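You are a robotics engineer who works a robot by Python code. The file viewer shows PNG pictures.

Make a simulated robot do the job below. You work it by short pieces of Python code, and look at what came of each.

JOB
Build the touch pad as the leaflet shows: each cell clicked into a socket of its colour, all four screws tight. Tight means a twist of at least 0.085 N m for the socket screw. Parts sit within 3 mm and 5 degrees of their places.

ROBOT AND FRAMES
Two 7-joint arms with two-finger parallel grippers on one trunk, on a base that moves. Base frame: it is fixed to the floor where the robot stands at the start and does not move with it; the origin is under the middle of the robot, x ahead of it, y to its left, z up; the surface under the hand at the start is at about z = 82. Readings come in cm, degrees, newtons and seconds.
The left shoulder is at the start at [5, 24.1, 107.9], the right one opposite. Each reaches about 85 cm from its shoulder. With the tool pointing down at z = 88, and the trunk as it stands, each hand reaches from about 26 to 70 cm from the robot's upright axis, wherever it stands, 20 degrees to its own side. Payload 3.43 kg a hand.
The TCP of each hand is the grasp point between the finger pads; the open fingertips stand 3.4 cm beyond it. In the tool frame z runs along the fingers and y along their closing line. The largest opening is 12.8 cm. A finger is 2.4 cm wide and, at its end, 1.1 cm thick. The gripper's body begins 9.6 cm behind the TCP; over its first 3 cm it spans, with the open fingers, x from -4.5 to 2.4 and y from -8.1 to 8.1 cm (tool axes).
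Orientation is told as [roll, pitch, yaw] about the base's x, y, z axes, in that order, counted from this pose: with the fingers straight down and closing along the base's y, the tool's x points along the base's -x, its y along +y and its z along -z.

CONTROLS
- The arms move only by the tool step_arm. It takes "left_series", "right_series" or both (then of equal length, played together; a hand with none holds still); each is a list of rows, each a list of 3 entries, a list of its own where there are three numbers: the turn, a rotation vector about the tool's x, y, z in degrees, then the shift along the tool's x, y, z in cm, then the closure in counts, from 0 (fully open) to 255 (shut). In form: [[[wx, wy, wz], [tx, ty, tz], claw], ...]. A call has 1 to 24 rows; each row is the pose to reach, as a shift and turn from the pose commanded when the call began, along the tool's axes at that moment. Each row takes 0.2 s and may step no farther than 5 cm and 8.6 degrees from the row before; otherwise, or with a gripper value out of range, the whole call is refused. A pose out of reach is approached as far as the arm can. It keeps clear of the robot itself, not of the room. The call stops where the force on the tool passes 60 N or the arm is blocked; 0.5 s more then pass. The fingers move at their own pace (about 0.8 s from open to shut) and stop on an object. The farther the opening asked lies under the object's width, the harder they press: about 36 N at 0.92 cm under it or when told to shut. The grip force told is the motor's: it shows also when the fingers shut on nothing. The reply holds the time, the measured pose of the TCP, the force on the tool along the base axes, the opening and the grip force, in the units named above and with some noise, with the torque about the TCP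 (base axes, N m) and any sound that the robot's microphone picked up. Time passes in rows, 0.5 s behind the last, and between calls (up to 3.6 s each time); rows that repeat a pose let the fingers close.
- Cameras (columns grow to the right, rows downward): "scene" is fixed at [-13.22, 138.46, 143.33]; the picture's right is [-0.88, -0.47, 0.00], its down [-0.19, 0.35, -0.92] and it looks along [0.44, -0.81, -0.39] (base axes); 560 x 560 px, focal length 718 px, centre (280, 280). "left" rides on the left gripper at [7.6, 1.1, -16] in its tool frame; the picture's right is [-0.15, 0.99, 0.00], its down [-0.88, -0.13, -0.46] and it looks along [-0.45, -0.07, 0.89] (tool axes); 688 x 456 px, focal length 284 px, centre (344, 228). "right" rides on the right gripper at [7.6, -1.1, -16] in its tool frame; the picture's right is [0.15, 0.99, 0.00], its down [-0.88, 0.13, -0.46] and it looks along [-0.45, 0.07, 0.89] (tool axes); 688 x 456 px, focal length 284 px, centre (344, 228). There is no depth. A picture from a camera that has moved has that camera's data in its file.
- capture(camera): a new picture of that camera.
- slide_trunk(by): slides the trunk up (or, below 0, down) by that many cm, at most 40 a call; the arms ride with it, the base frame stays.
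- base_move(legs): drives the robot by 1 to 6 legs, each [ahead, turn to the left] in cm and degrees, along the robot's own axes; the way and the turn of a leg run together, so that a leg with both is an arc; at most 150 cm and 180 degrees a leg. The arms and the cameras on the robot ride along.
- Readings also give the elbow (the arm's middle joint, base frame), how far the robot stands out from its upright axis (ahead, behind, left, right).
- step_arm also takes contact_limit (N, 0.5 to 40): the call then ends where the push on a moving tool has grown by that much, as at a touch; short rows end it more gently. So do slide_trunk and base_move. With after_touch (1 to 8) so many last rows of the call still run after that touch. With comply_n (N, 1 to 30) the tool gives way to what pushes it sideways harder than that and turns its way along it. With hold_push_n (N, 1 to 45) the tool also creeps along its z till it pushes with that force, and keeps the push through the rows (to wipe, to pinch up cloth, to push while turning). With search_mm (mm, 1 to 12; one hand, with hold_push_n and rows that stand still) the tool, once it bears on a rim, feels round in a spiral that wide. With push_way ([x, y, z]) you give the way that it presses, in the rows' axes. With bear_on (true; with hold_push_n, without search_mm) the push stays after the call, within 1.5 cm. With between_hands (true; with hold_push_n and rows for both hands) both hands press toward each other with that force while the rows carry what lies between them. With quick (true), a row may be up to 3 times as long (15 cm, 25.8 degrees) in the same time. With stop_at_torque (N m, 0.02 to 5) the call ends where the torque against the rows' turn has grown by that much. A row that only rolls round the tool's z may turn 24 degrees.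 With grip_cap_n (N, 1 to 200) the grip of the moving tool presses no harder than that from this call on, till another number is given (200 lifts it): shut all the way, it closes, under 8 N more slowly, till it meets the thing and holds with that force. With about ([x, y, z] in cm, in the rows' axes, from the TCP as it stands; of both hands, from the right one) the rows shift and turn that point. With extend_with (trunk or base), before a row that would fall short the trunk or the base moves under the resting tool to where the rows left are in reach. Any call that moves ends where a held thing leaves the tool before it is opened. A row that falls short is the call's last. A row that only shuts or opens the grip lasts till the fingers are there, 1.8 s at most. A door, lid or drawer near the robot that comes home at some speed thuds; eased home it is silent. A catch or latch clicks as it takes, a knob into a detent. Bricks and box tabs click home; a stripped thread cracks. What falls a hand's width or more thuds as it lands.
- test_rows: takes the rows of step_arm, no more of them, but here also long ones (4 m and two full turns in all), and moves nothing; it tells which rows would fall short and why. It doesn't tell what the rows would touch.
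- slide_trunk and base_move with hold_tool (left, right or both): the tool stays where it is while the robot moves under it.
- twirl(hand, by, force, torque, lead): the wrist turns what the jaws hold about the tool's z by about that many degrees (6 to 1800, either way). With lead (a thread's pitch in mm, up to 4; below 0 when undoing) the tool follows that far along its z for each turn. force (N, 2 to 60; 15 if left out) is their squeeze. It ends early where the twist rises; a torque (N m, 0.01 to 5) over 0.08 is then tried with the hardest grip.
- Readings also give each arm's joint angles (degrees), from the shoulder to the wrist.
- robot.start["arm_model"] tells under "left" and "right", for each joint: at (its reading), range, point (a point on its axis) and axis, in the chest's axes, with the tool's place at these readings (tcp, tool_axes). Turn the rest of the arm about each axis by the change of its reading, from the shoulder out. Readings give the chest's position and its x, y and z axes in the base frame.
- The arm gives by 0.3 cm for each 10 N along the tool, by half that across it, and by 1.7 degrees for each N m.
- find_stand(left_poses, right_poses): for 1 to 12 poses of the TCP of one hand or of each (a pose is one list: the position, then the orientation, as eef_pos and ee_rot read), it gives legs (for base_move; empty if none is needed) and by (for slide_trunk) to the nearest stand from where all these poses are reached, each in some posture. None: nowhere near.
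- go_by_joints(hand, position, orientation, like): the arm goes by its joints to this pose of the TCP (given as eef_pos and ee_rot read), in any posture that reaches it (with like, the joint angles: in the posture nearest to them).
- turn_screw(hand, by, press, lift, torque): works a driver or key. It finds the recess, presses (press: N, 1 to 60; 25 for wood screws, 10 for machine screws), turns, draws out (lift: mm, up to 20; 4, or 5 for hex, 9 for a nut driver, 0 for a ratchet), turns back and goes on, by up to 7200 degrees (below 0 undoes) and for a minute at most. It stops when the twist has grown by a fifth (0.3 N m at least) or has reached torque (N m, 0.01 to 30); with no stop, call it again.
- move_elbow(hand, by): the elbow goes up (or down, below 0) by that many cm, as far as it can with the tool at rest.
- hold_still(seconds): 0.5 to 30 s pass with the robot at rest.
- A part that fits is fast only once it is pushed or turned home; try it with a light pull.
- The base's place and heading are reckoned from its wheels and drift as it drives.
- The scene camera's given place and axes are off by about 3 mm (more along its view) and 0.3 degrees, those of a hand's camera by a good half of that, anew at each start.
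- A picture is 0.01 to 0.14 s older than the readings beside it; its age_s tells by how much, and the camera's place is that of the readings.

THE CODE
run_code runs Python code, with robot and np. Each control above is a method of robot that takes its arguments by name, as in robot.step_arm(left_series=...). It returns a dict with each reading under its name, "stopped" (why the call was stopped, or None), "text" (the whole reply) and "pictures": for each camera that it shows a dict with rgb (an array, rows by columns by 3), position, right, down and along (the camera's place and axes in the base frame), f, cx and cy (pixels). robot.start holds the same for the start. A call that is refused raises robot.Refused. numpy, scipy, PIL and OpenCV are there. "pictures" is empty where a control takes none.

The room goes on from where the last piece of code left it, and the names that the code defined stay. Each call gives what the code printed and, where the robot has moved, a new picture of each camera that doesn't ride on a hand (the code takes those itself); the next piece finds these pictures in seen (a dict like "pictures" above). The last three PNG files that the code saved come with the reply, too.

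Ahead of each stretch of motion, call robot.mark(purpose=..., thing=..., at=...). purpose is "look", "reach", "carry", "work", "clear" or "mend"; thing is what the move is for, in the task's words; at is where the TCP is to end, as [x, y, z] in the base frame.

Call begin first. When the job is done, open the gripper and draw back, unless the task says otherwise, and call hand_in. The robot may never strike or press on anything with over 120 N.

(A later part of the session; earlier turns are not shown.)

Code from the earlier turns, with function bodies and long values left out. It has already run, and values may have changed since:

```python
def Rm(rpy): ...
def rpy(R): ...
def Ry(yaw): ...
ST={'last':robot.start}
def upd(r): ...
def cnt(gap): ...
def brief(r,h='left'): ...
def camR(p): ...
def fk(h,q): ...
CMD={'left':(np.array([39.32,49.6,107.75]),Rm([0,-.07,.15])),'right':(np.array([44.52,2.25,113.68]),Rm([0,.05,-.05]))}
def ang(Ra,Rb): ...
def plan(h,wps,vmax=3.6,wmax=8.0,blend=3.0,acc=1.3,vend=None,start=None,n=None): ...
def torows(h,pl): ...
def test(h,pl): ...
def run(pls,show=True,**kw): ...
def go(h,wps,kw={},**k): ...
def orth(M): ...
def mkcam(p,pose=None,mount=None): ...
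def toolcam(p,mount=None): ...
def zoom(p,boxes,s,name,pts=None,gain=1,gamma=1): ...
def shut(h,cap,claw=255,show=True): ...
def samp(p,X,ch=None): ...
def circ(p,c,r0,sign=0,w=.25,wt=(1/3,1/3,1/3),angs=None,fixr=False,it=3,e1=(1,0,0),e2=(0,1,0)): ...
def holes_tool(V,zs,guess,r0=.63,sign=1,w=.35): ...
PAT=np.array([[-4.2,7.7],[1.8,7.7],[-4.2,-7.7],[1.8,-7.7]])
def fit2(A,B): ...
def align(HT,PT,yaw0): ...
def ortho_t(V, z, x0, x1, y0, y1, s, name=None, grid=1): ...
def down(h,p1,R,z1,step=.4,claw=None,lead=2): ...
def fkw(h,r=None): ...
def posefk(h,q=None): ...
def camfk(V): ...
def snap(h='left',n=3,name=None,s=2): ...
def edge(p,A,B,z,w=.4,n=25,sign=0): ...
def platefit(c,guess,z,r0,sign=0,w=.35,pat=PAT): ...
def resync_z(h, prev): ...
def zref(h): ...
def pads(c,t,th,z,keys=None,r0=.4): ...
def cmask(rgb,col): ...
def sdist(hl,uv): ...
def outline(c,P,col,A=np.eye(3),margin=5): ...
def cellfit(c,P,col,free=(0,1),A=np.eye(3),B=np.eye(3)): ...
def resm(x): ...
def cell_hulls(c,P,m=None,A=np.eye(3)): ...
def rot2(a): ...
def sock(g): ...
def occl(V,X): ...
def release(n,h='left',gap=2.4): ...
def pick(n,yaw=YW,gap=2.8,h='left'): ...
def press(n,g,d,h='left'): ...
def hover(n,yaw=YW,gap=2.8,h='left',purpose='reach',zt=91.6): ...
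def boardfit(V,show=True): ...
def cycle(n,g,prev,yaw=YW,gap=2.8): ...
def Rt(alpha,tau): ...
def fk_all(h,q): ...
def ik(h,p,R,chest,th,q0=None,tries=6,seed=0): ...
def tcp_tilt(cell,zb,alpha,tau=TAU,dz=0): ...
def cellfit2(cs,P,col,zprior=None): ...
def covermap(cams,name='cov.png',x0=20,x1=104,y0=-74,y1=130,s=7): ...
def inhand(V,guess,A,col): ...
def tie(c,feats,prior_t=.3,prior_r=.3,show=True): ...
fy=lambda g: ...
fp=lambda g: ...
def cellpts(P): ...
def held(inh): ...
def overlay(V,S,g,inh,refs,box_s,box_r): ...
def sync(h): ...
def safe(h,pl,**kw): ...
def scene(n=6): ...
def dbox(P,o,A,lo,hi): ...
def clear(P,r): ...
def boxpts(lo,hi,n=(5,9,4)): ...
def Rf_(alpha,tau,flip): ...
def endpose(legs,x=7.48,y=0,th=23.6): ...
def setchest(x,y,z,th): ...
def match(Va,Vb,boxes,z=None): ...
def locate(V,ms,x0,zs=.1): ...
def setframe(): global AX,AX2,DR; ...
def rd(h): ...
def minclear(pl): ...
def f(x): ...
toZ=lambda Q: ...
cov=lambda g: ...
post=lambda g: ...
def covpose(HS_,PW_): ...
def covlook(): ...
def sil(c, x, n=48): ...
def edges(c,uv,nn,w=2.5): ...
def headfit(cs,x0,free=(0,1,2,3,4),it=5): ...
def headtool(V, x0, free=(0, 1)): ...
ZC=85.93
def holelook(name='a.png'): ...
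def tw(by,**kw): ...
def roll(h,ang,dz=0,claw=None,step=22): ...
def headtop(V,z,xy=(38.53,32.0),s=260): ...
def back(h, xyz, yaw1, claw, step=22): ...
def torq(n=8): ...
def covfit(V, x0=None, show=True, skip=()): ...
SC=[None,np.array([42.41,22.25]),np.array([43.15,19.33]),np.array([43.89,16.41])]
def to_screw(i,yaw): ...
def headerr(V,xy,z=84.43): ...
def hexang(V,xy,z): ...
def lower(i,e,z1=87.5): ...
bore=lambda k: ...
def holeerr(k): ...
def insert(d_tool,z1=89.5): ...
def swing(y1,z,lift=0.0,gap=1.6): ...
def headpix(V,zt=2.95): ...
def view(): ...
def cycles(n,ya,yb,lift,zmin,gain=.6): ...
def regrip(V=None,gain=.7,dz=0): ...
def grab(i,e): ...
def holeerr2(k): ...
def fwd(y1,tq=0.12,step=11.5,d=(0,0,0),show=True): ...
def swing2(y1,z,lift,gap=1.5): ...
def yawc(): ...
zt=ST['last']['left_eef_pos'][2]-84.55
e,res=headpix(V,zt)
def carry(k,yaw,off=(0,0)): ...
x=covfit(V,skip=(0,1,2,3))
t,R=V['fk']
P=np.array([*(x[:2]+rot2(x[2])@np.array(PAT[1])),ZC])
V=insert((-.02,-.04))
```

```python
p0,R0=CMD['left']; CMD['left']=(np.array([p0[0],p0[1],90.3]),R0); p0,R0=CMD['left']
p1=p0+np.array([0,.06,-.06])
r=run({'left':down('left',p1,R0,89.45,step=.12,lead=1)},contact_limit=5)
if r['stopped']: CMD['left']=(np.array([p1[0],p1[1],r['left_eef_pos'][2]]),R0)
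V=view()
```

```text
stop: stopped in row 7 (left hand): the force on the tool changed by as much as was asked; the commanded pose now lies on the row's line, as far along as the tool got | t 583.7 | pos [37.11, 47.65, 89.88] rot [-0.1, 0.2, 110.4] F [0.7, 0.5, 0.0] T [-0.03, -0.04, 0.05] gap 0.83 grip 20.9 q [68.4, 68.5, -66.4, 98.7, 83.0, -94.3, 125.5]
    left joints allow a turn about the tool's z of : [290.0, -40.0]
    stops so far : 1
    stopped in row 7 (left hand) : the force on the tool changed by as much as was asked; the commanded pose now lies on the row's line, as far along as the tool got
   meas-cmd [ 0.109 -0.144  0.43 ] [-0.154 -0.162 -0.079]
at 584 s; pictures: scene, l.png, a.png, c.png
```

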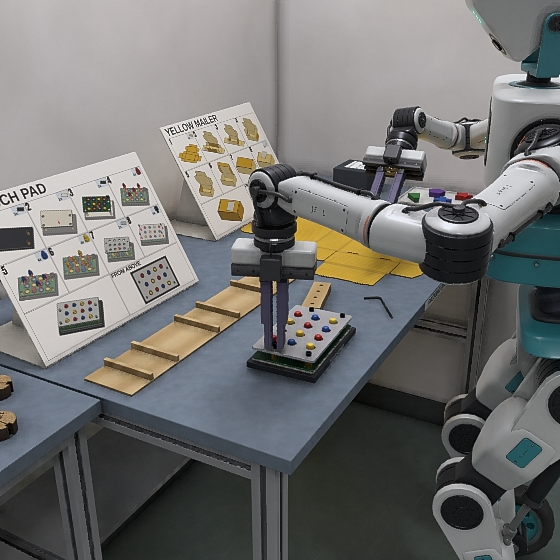

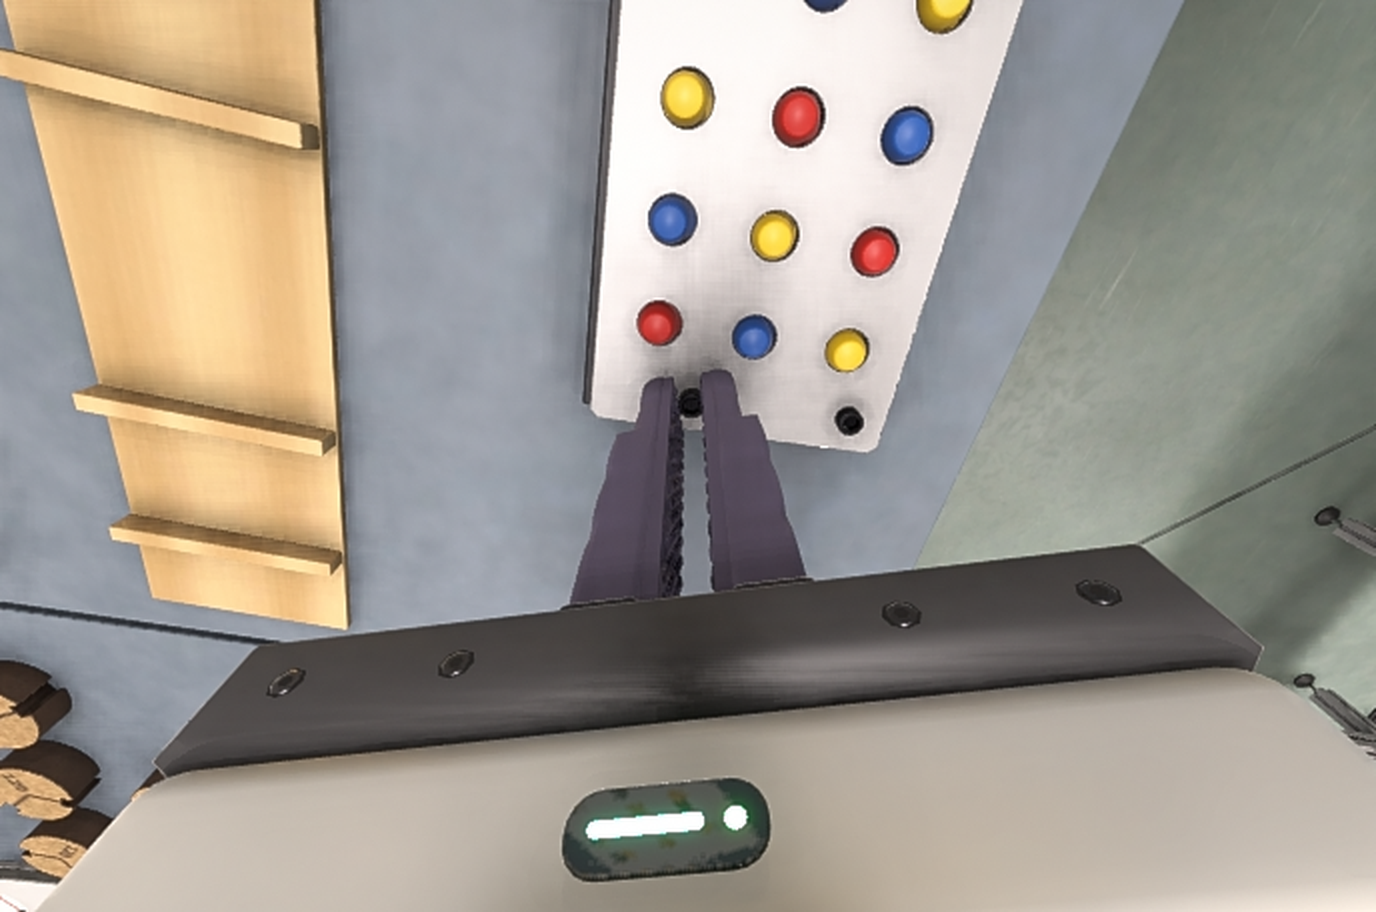

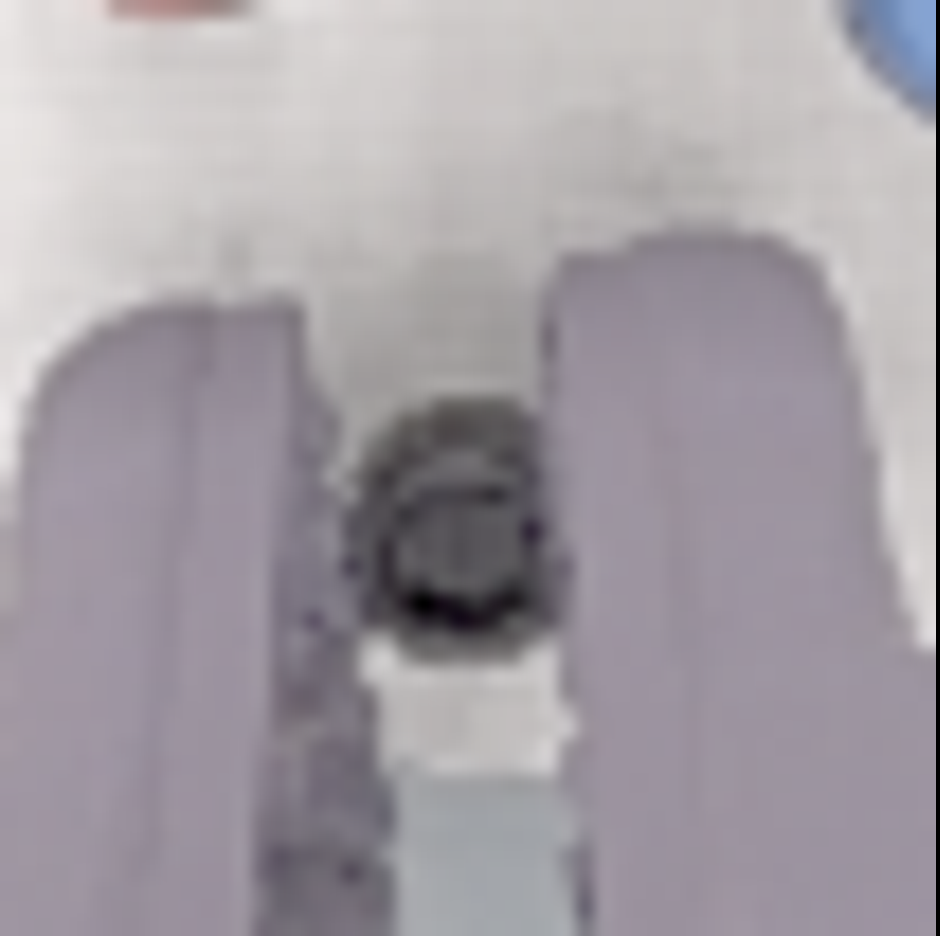

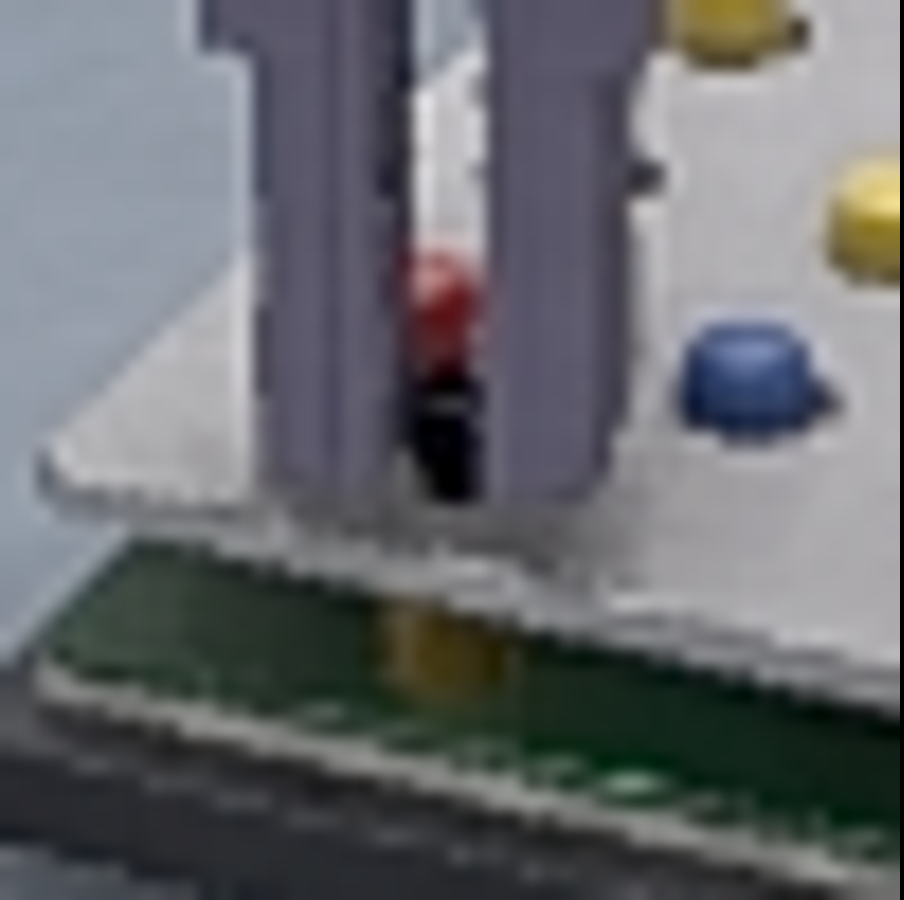

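```python
TOT=[0.]; p0,R0=CMD['left']
robot.mark(purpose='work',thing='socket screw',at=[float(p0[0]),float(p0[1]),89.42])
r=fwd(-160,d=(0,0,-.13),step=11.6)
V=view()
```

```text
fwd 270 total 270 | stop None | t 588.9 pos [37.1, 47.77, 89.77] [0.9, -0.6, -159.7] F [-1.4, -3.6, 2.4] T [-0.11, 0.1, 0.01] gap 0.83 {}
at 589 s; pictures: scene, l.png, a.png, c.png
```

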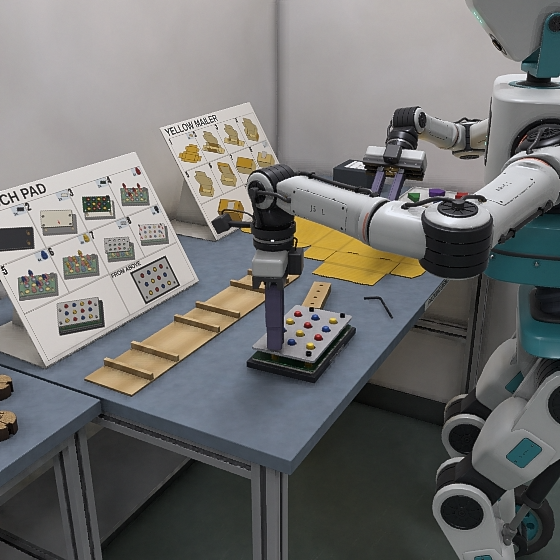

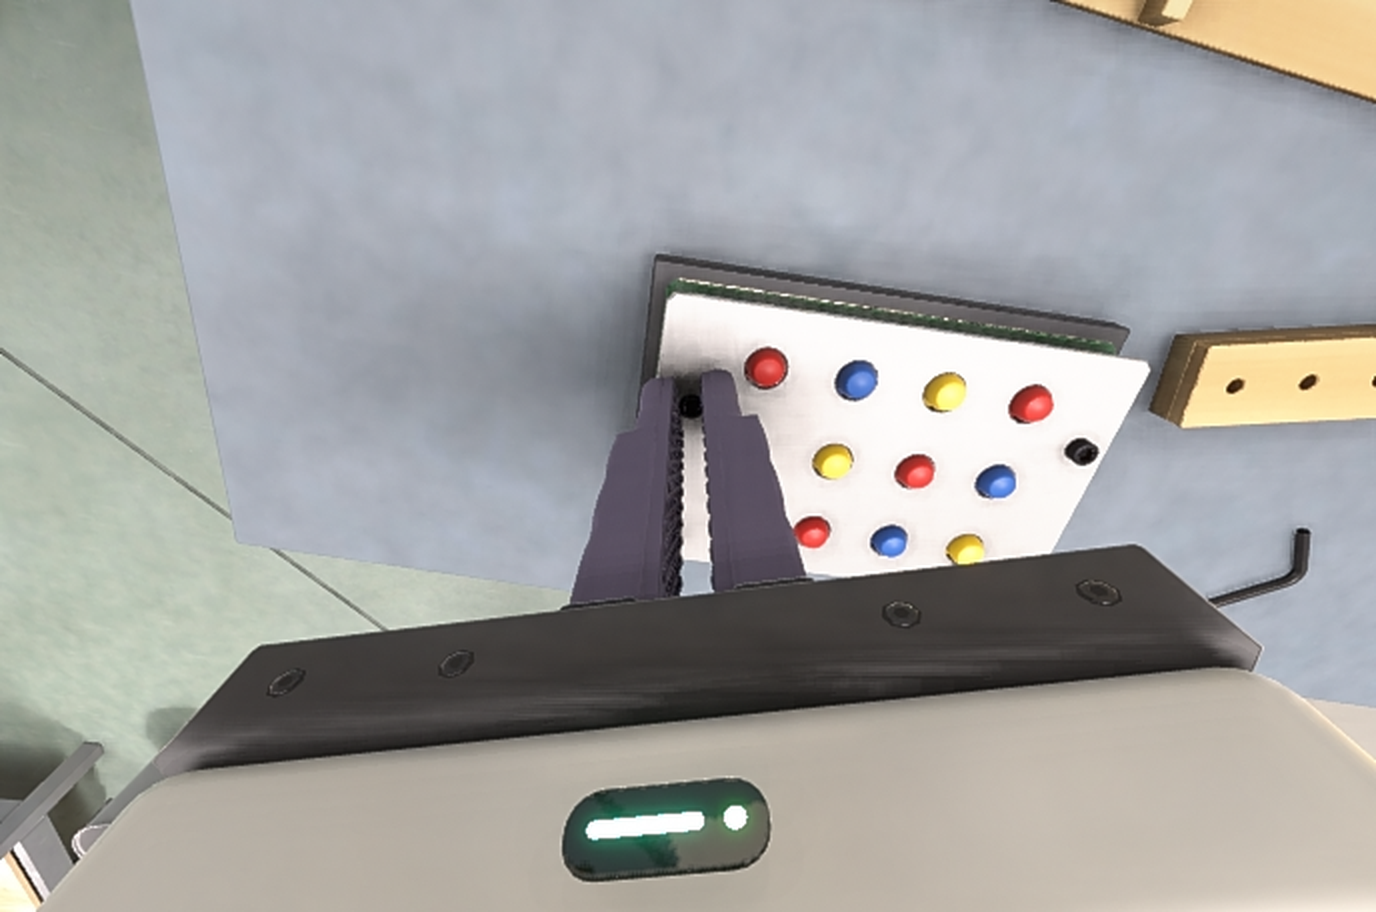

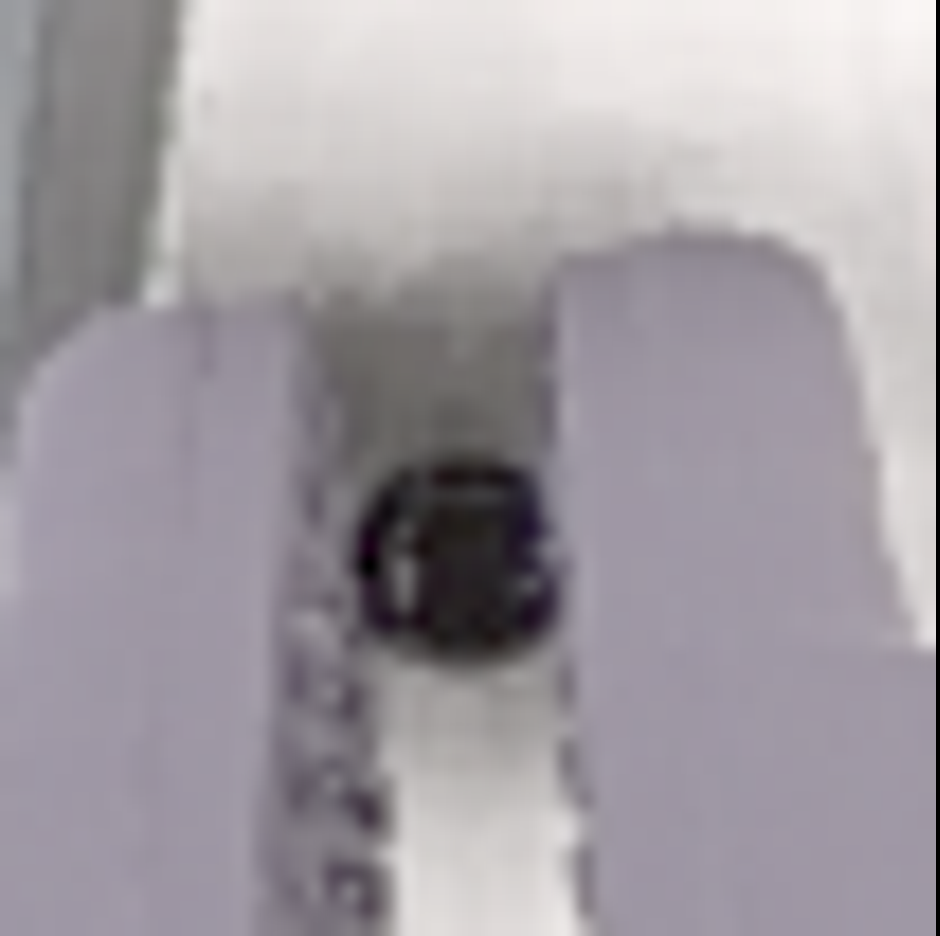

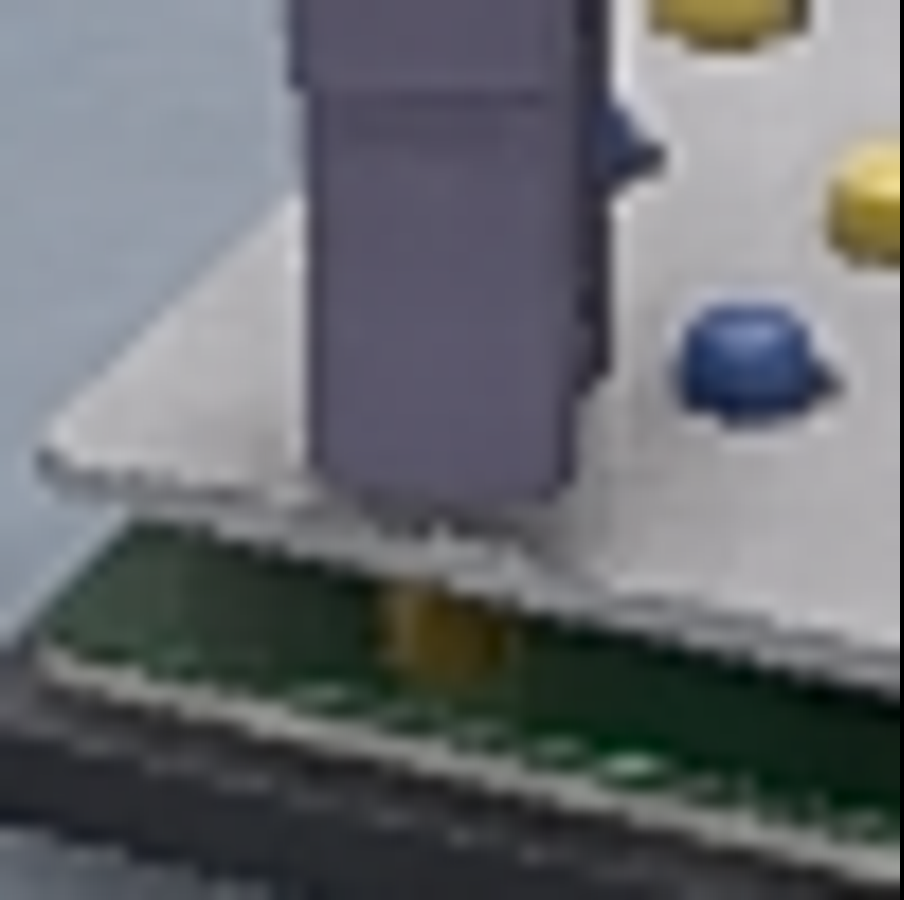

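```python
p0,R0=CMD['left']; c_=cnt(1.5); y0=yawc()
r=run({'left':[(p0,R0,c_)]},grip_cap_n=200,show=False)
st=np.r_[3,6,9,np.full(19,13.5),9,5]; ys=y0+np.cumsum(st); print(ys[-1])
r=run({'left':[(p0,Ry(y),c_) for y in ys]},stop_at_torque=0.03)
if r['stopped']:
    CMD['left']=(p0,Ry(rpy(rd('left')[1])[2])); y0=yawc(); n=int(np.ceil((128-y0)/22))
    r=run({'left':[(p0,Ry(y0+(128-y0)*(i+1)/n),c_) for i in range(n)]})
V=view()
```

```text
128.5
stop: None | t 595.3 | pos [37.12, 47.86, 89.64] rot [0.6, 0.4, 129.2] F [1.2, -0.2, -0.3] T [0.01, 0.0, 0.01] gap 1.54 grip 0.0 q [66.7, 68.1, -64.1, 98.3, 82.8, -95.3, 143.9]
    left joints allow a turn about the tool's z of : [310.0, -30.0]
    stops so far : 1
   meas-cmd [ 0.121  0.066 -0.11 ] [-0.687  0.219  0.218]
at 595 s; pictures: scene, l.png, a.png, c.png
```

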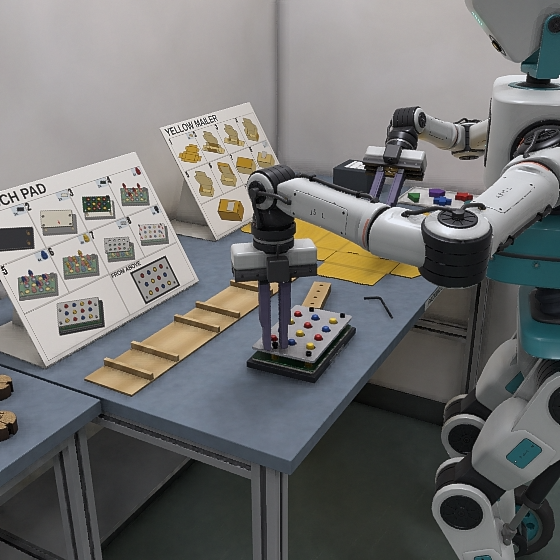

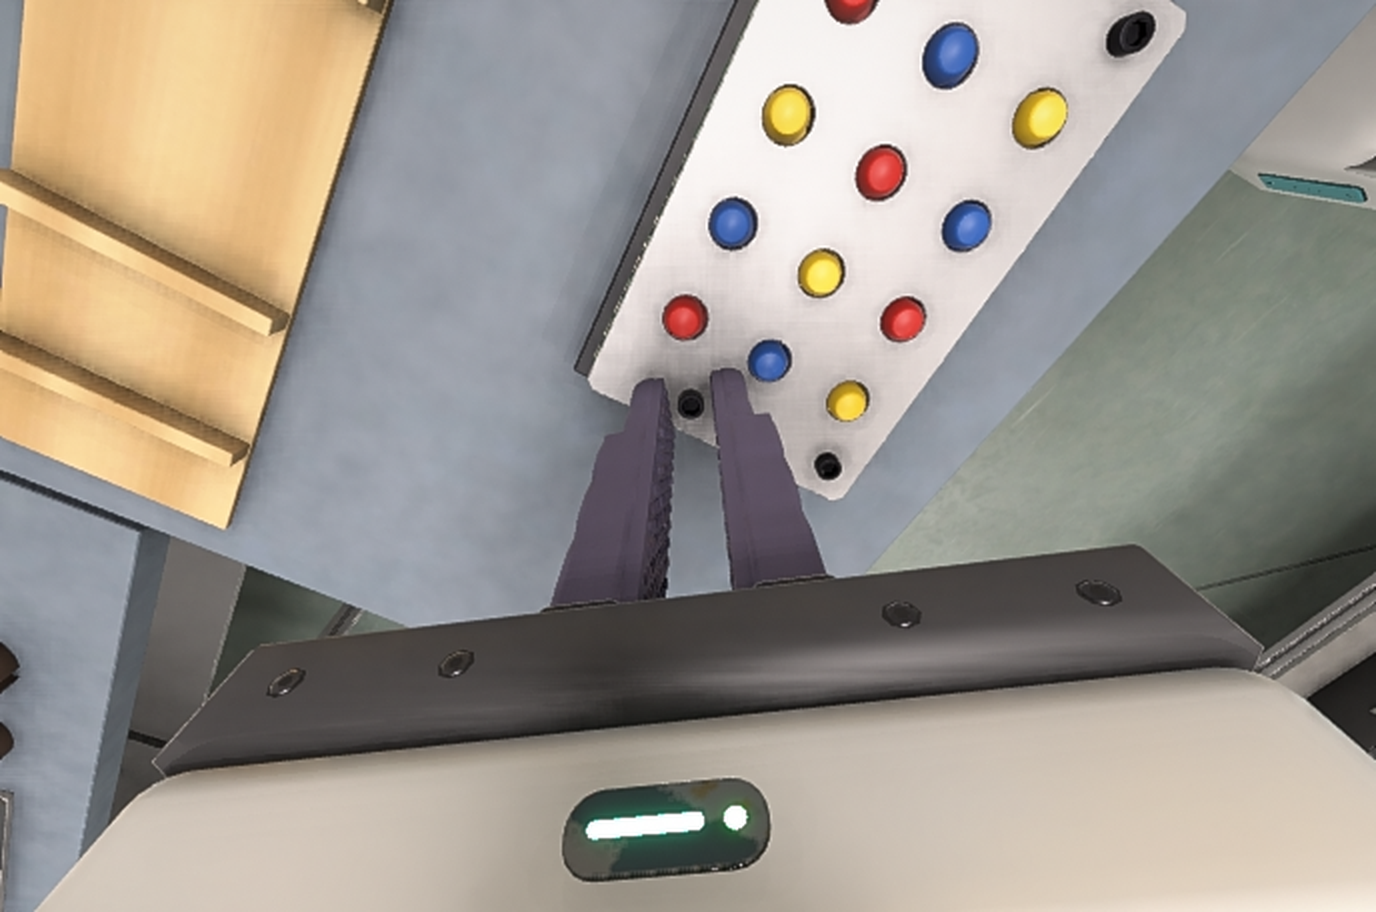

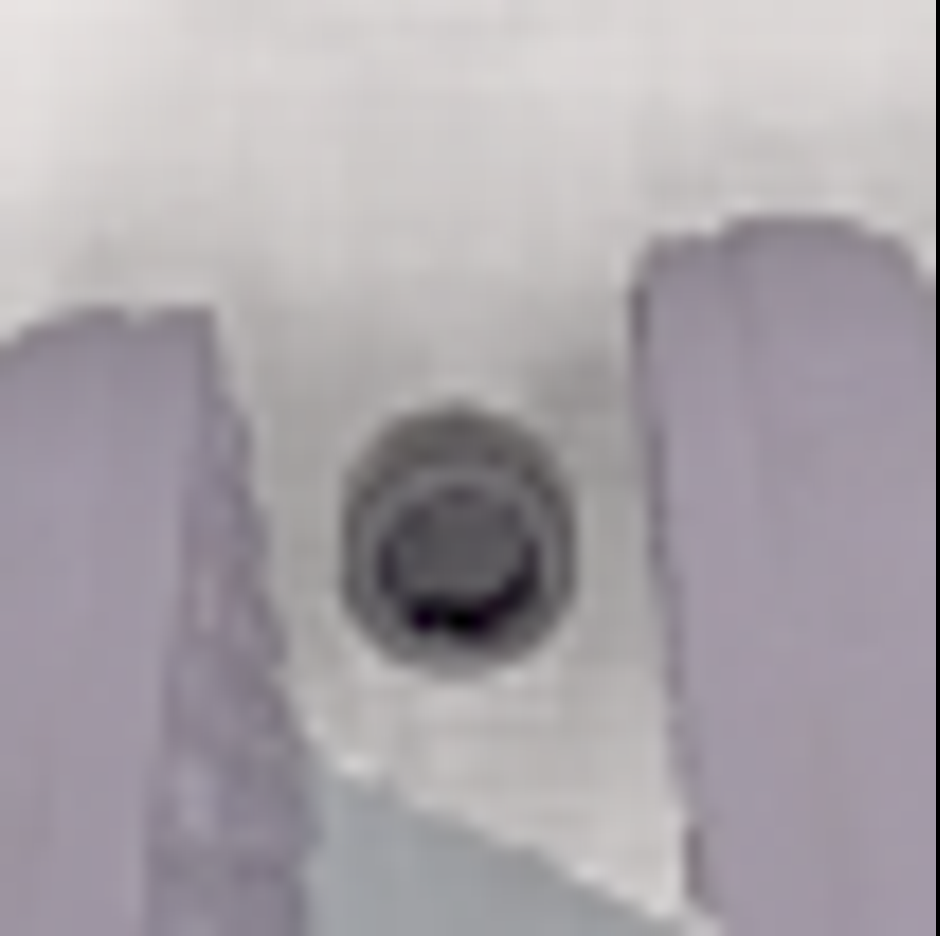

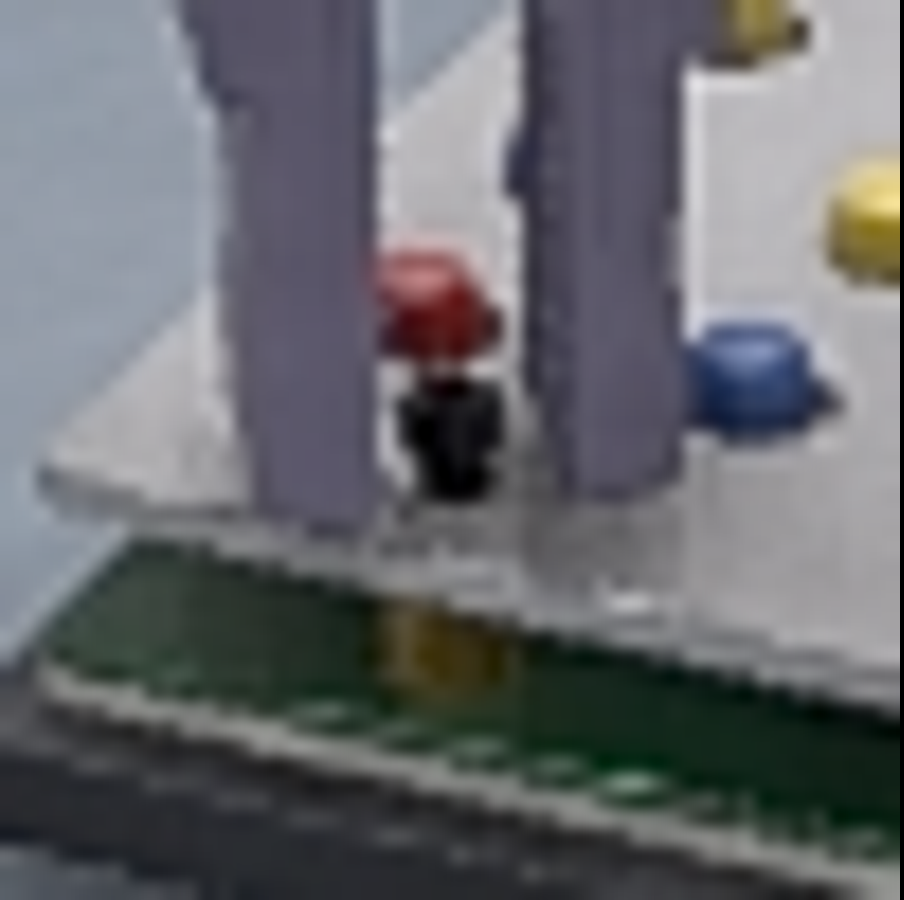

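```python
def fwd(y1,tq=0.12,step=12.6,d=(0,0,0),show=True):
    p0,R0=CMD['left']; y0=yawc(); p1=p0+np.array(d); pl=[]
    if np.any(d): y0-=5; pl.append((p1,Ry(y0),255))
    n=int(np.ceil((y0-y1)/step)); pl+=[(p1,Ry(y0+(y1-y0)*(i+1)/n),255) for i in range(n)]
    ys=ST['last']['left_ee_rot'][2]
    r=run({'left':pl},stop_at_torque=tq,show=False)
    if r['stopped']: CMD['left']=(np.array([p1[0],p1[1],r['left_eef_pos'][2]]),Ry(rpy(rd('left')[1])[2]))
    ang=(ys-r['left_ee_rot'][2]+5)%360-5; TOT[0]+=ang
    print('fwd',round(ang),'total',round(TOT[0]),'| stop',r['stopped'],'| t',r['clock'],'pos',r['left_eef_pos'],r['left_ee_rot'],'F',r['left_force'],'T',r['left_ft_torque'],'gap',r['left_finger_gap'],{k:r[k] for k in r if k not in robot.start and k!='pictures' and 'allow' not in k and 'mean' not in k and 'stop' not in k})
    return r
CMD['left']=(np.array([*CMD['left'][0][:2],89.70]),CMD['left'][1])
for i in range(3):
    regrip()
    r=fwd(-168)
    if r['stopped']: break
    r=swing(132,max(89.47,CMD['left'][0][2]-.07),gap=1.5)
    if r['stopped']: break
V=view()
```

```text
head off [ 0.035 -0.018] 0.07 zt 2.95
  shut gap 0.87 pos [37.11, 47.85, 89.64] F [1.5, 0.2, -0.3] T [0.03, -0.02, 0.02]
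fwd 297 total 567 | stop None | t 601.2 pos [37.03, 47.68, 89.67] [0.6, -0.3, -167.8] F [0.6, -3.6, 0.5] T [-0.06, 0.05, -0.04] gap 0.86 {}
swing | stop None | t 605.1 pos [37.27, 47.89, 89.5] [0.3, 0.2, 132.8] F [-0.6, -0.1, -0.9] q [67.1, 68.1, -65.2, 98.3, 82.6, -94.5, 147.6] {}
  head off [0.007 0.132] 0.06 zt 2.88
  shut gap 0.86 pos [37.0, 47.75, 89.53] F [0.0, 1.6, -0.2] T [0.01, 0.0, 0.02]
fwd 300 total 867 | stop None | t 611.1 pos [37.1, 47.65, 89.62] [0.7, -0.3, -167.4] F [0.4, -3.8, -0.6] T [-0.04, -0.05, -0.01] gap 0.85 {}
swing | stop None | t 614.8 pos [37.07, 47.64, 89.6] [0.4, 0.5, 132.6] F [0.1, 1.0, 0.7] q [66.4, 68.3, -64.1, 98.7, 82.7, -94.8, 147.6] {}
  head off [-0.028 -0.112] 0.1 zt 3.04
  shut gap 0.85 pos [36.99, 47.8, 89.53] F [0.1, -0.3, 0.0] T [0.04, -0.01, -0.01]
fwd 300 total 1168 | stop None | t 620.7 pos [36.96, 47.8, 89.46] [0.6, -0.6, -167.7] F [-1.0, -3.4, 0.5] T [-0.14, 0.08, 0.04] gap 0.85 {}
swing | stop None | t 624.6 pos [37.18, 47.89, 89.51] [0.2, 0.3, 132.7] F [1.0, 0.0, 0.4] q [66.2, 68.1, -64.3, 98.4, 82.2, -94.5, 147.5] {}
at 625 s; pictures: scene, l.png, a.png, c.png
```

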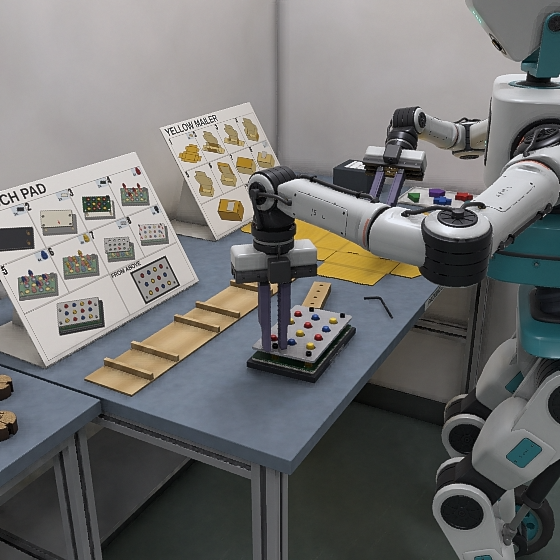

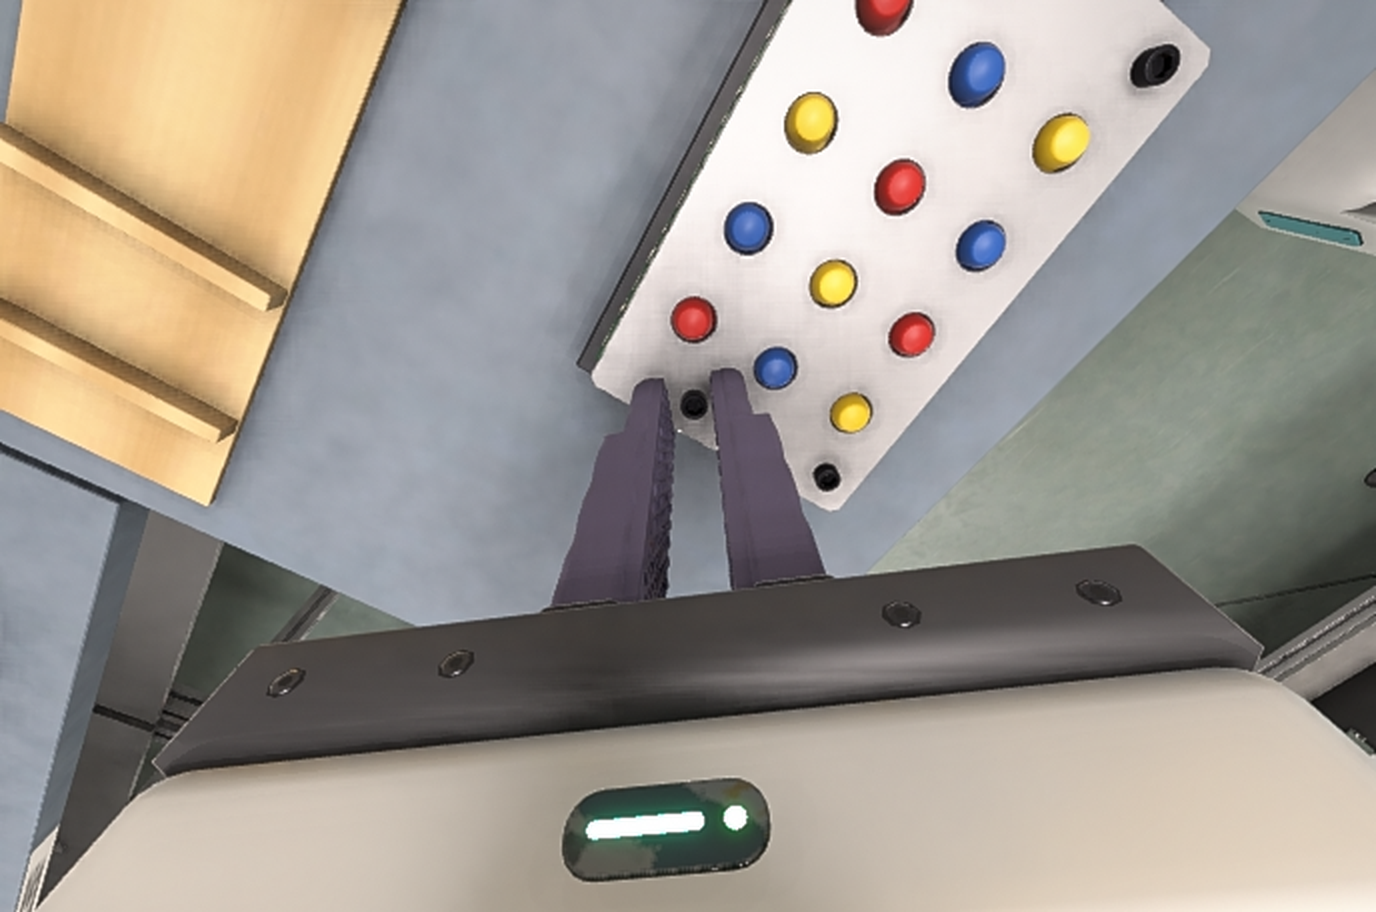

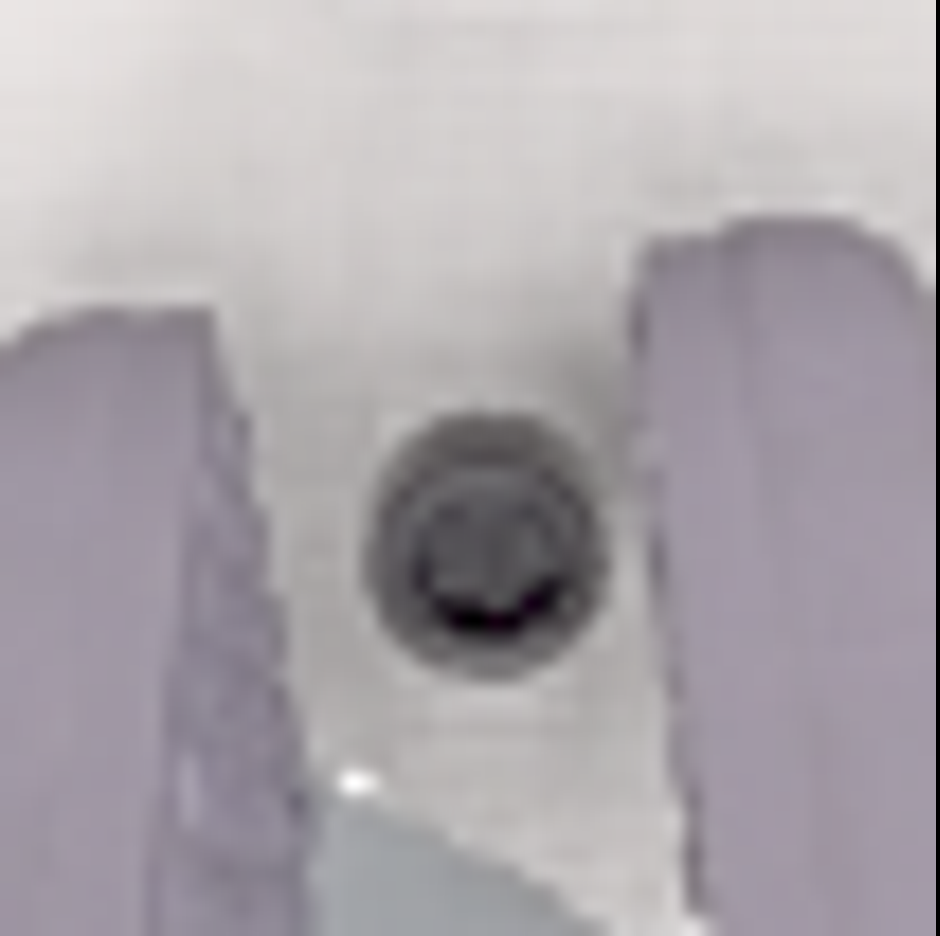

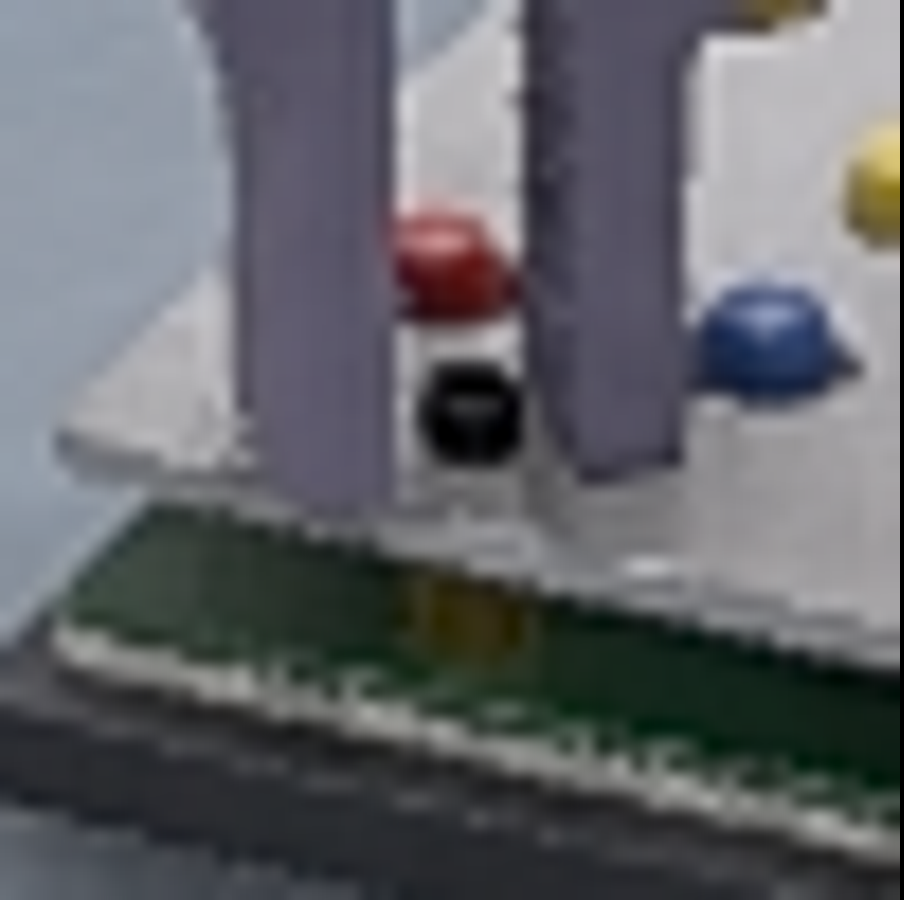

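```python
regrip(dz=-.03)
r=fwd(-168)
if not r['stopped']:
    swing(-50,89.45,gap=1.5); regrip()
    r=fwd(-165,tq=.125,step=5)
V=view()
```

```text
head off [-0.026  0.096] 0.1 zt 3.02
  shut gap 0.82 pos [37.02, 47.84, 89.31] F [-0.8, -0.7, -0.1] T [-0.11, 0.02, -0.02]
fwd 290 total 1457 | stop stopped in row 24 (left hand): the torque grew by the amount asked; the commanded pose is now the measured one | t 630.8 pos [37.01, 47.65, 89.37] [0.9, -0.1, -156.9] F [0.6, -0.4, -0.1] T [0.01, -0.02, -0.04] gap 0.87 {}
at 631 s; pictures: scene, l.png, a.png, c.png
```

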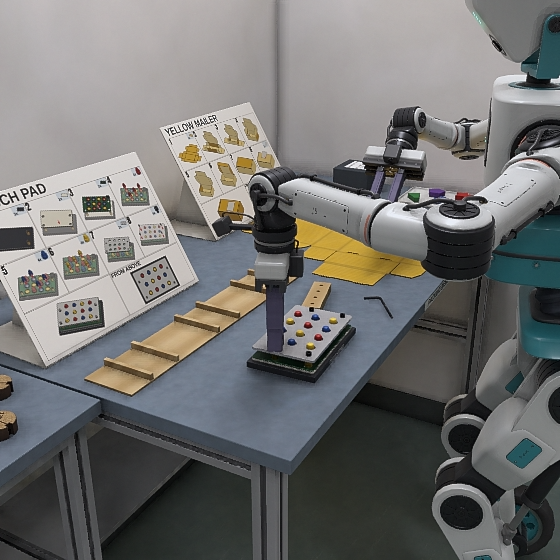

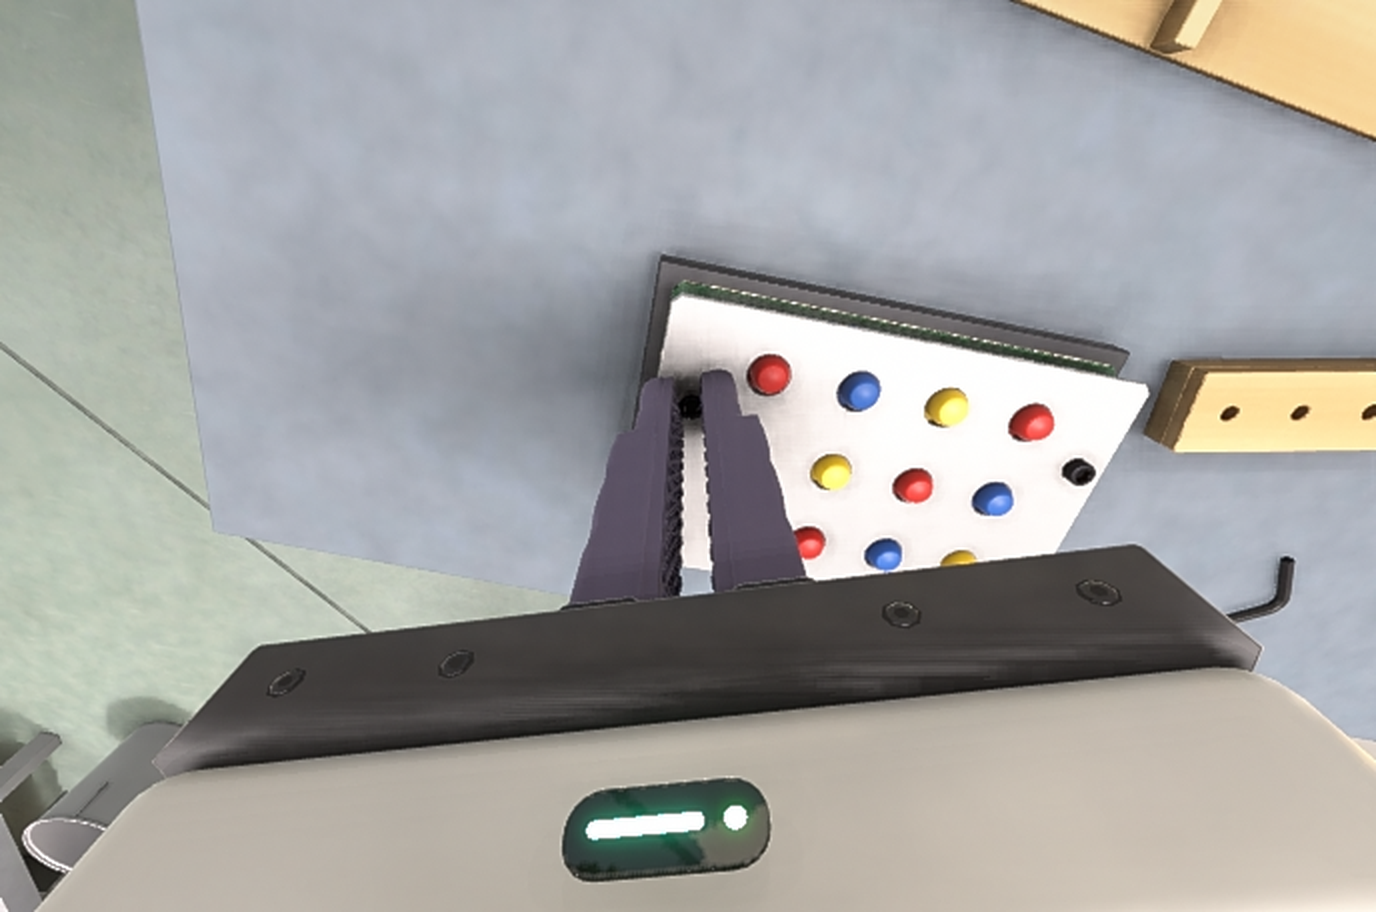

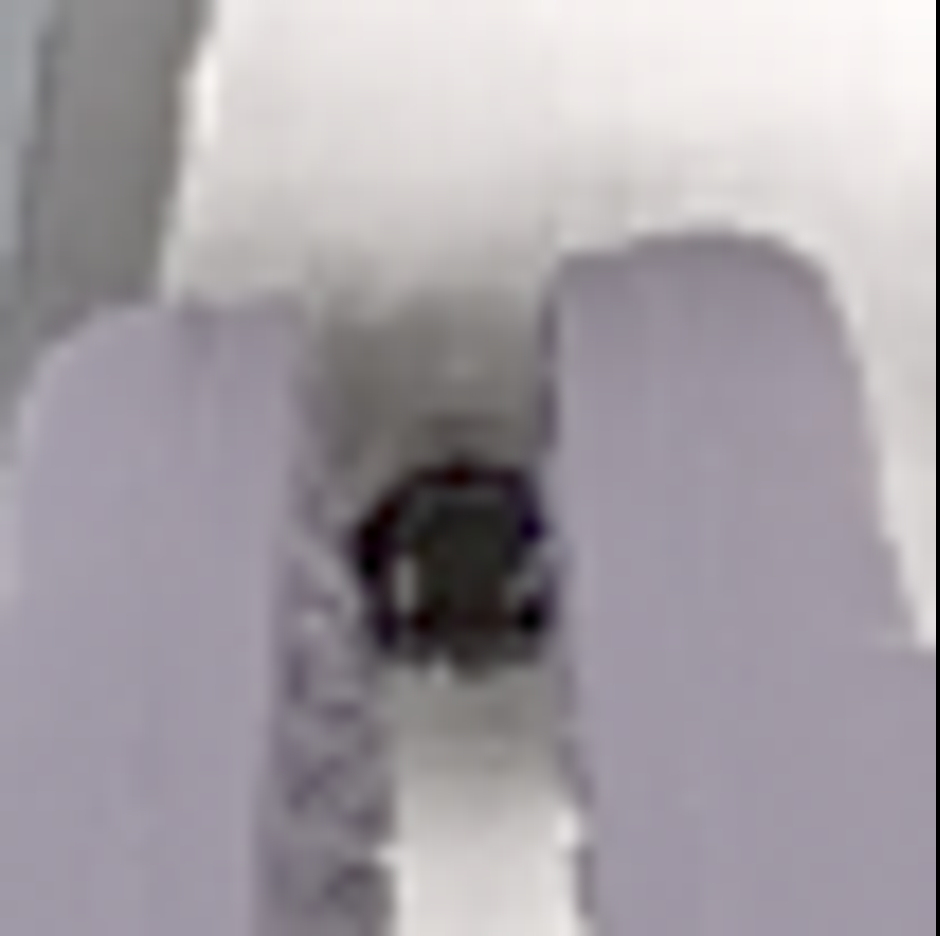

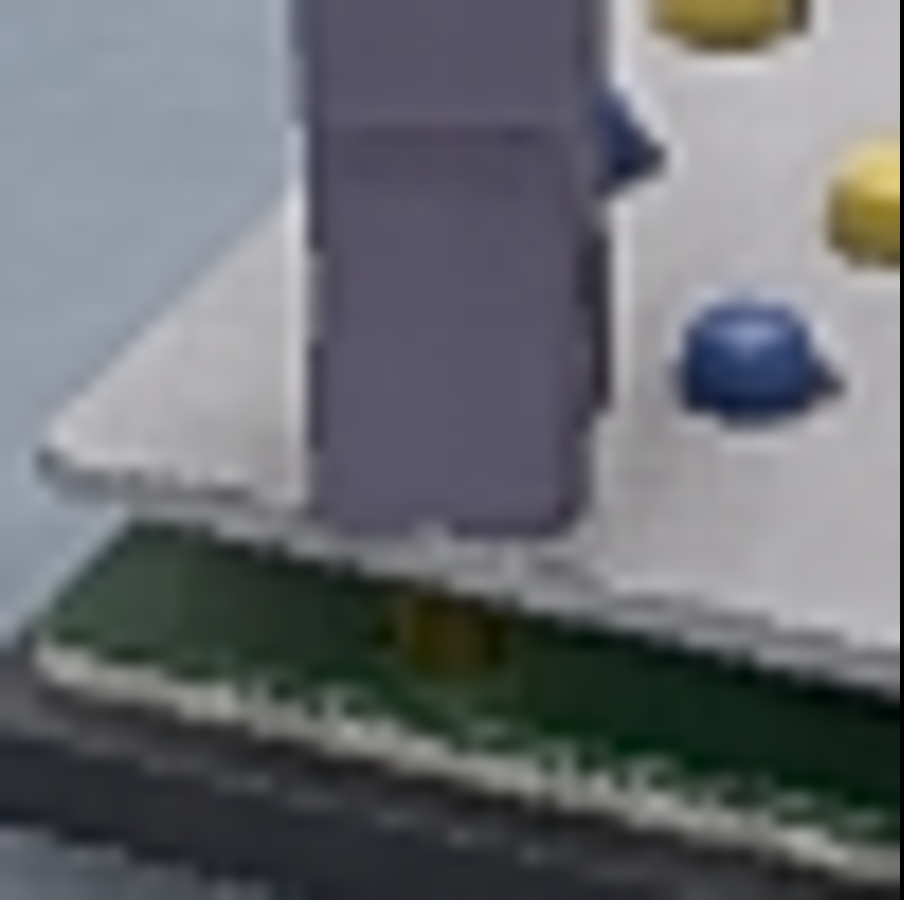

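```python
print(ST['last']["left joints allow a turn about the tool's z of"])
p0,R0=CMD['left']; y0=yawc()
pl=[(p0+np.array([0,0,min(.06,.03*(i+1))]),Ry(y0-2.5*(i+1)),255) for i in range(7)]
r=run({'left':pl},stop_at_torque=.14)
if r['stopped']: CMD['left']=(np.array([p0[0],p0[1],r['left_eef_pos'][2]]),Ry(rpy(rd('left')[1])[2]))
```

```text
[30.0, -310.0]
stop: stopped in row 3 (left hand): the torque grew by the amount asked; the commanded pose is now the measured one | t 631.7 | pos [37.01, 47.66, 89.37] rot [1.0, -0.2, -158.7] F [1.2, -1.3, 1.2] T [-0.05, -0.01, 0.04] gap 0.87 grip 36.3 q [71.5, 69.4, -71.0, 98.6, 84.8, -92.0, -143.8]
    left joints allow a turn about the tool's z of : [20.0, -310.0]
    stops so far : 1
    stopped in row 3 (left hand) : the torque grew by the amount asked; the commanded pose is now the measured one
   meas-cmd [ 0.092 -0.103 -0.06 ] [-1.023 -0.03  15.701]
at 632 s; pictures: scene
```

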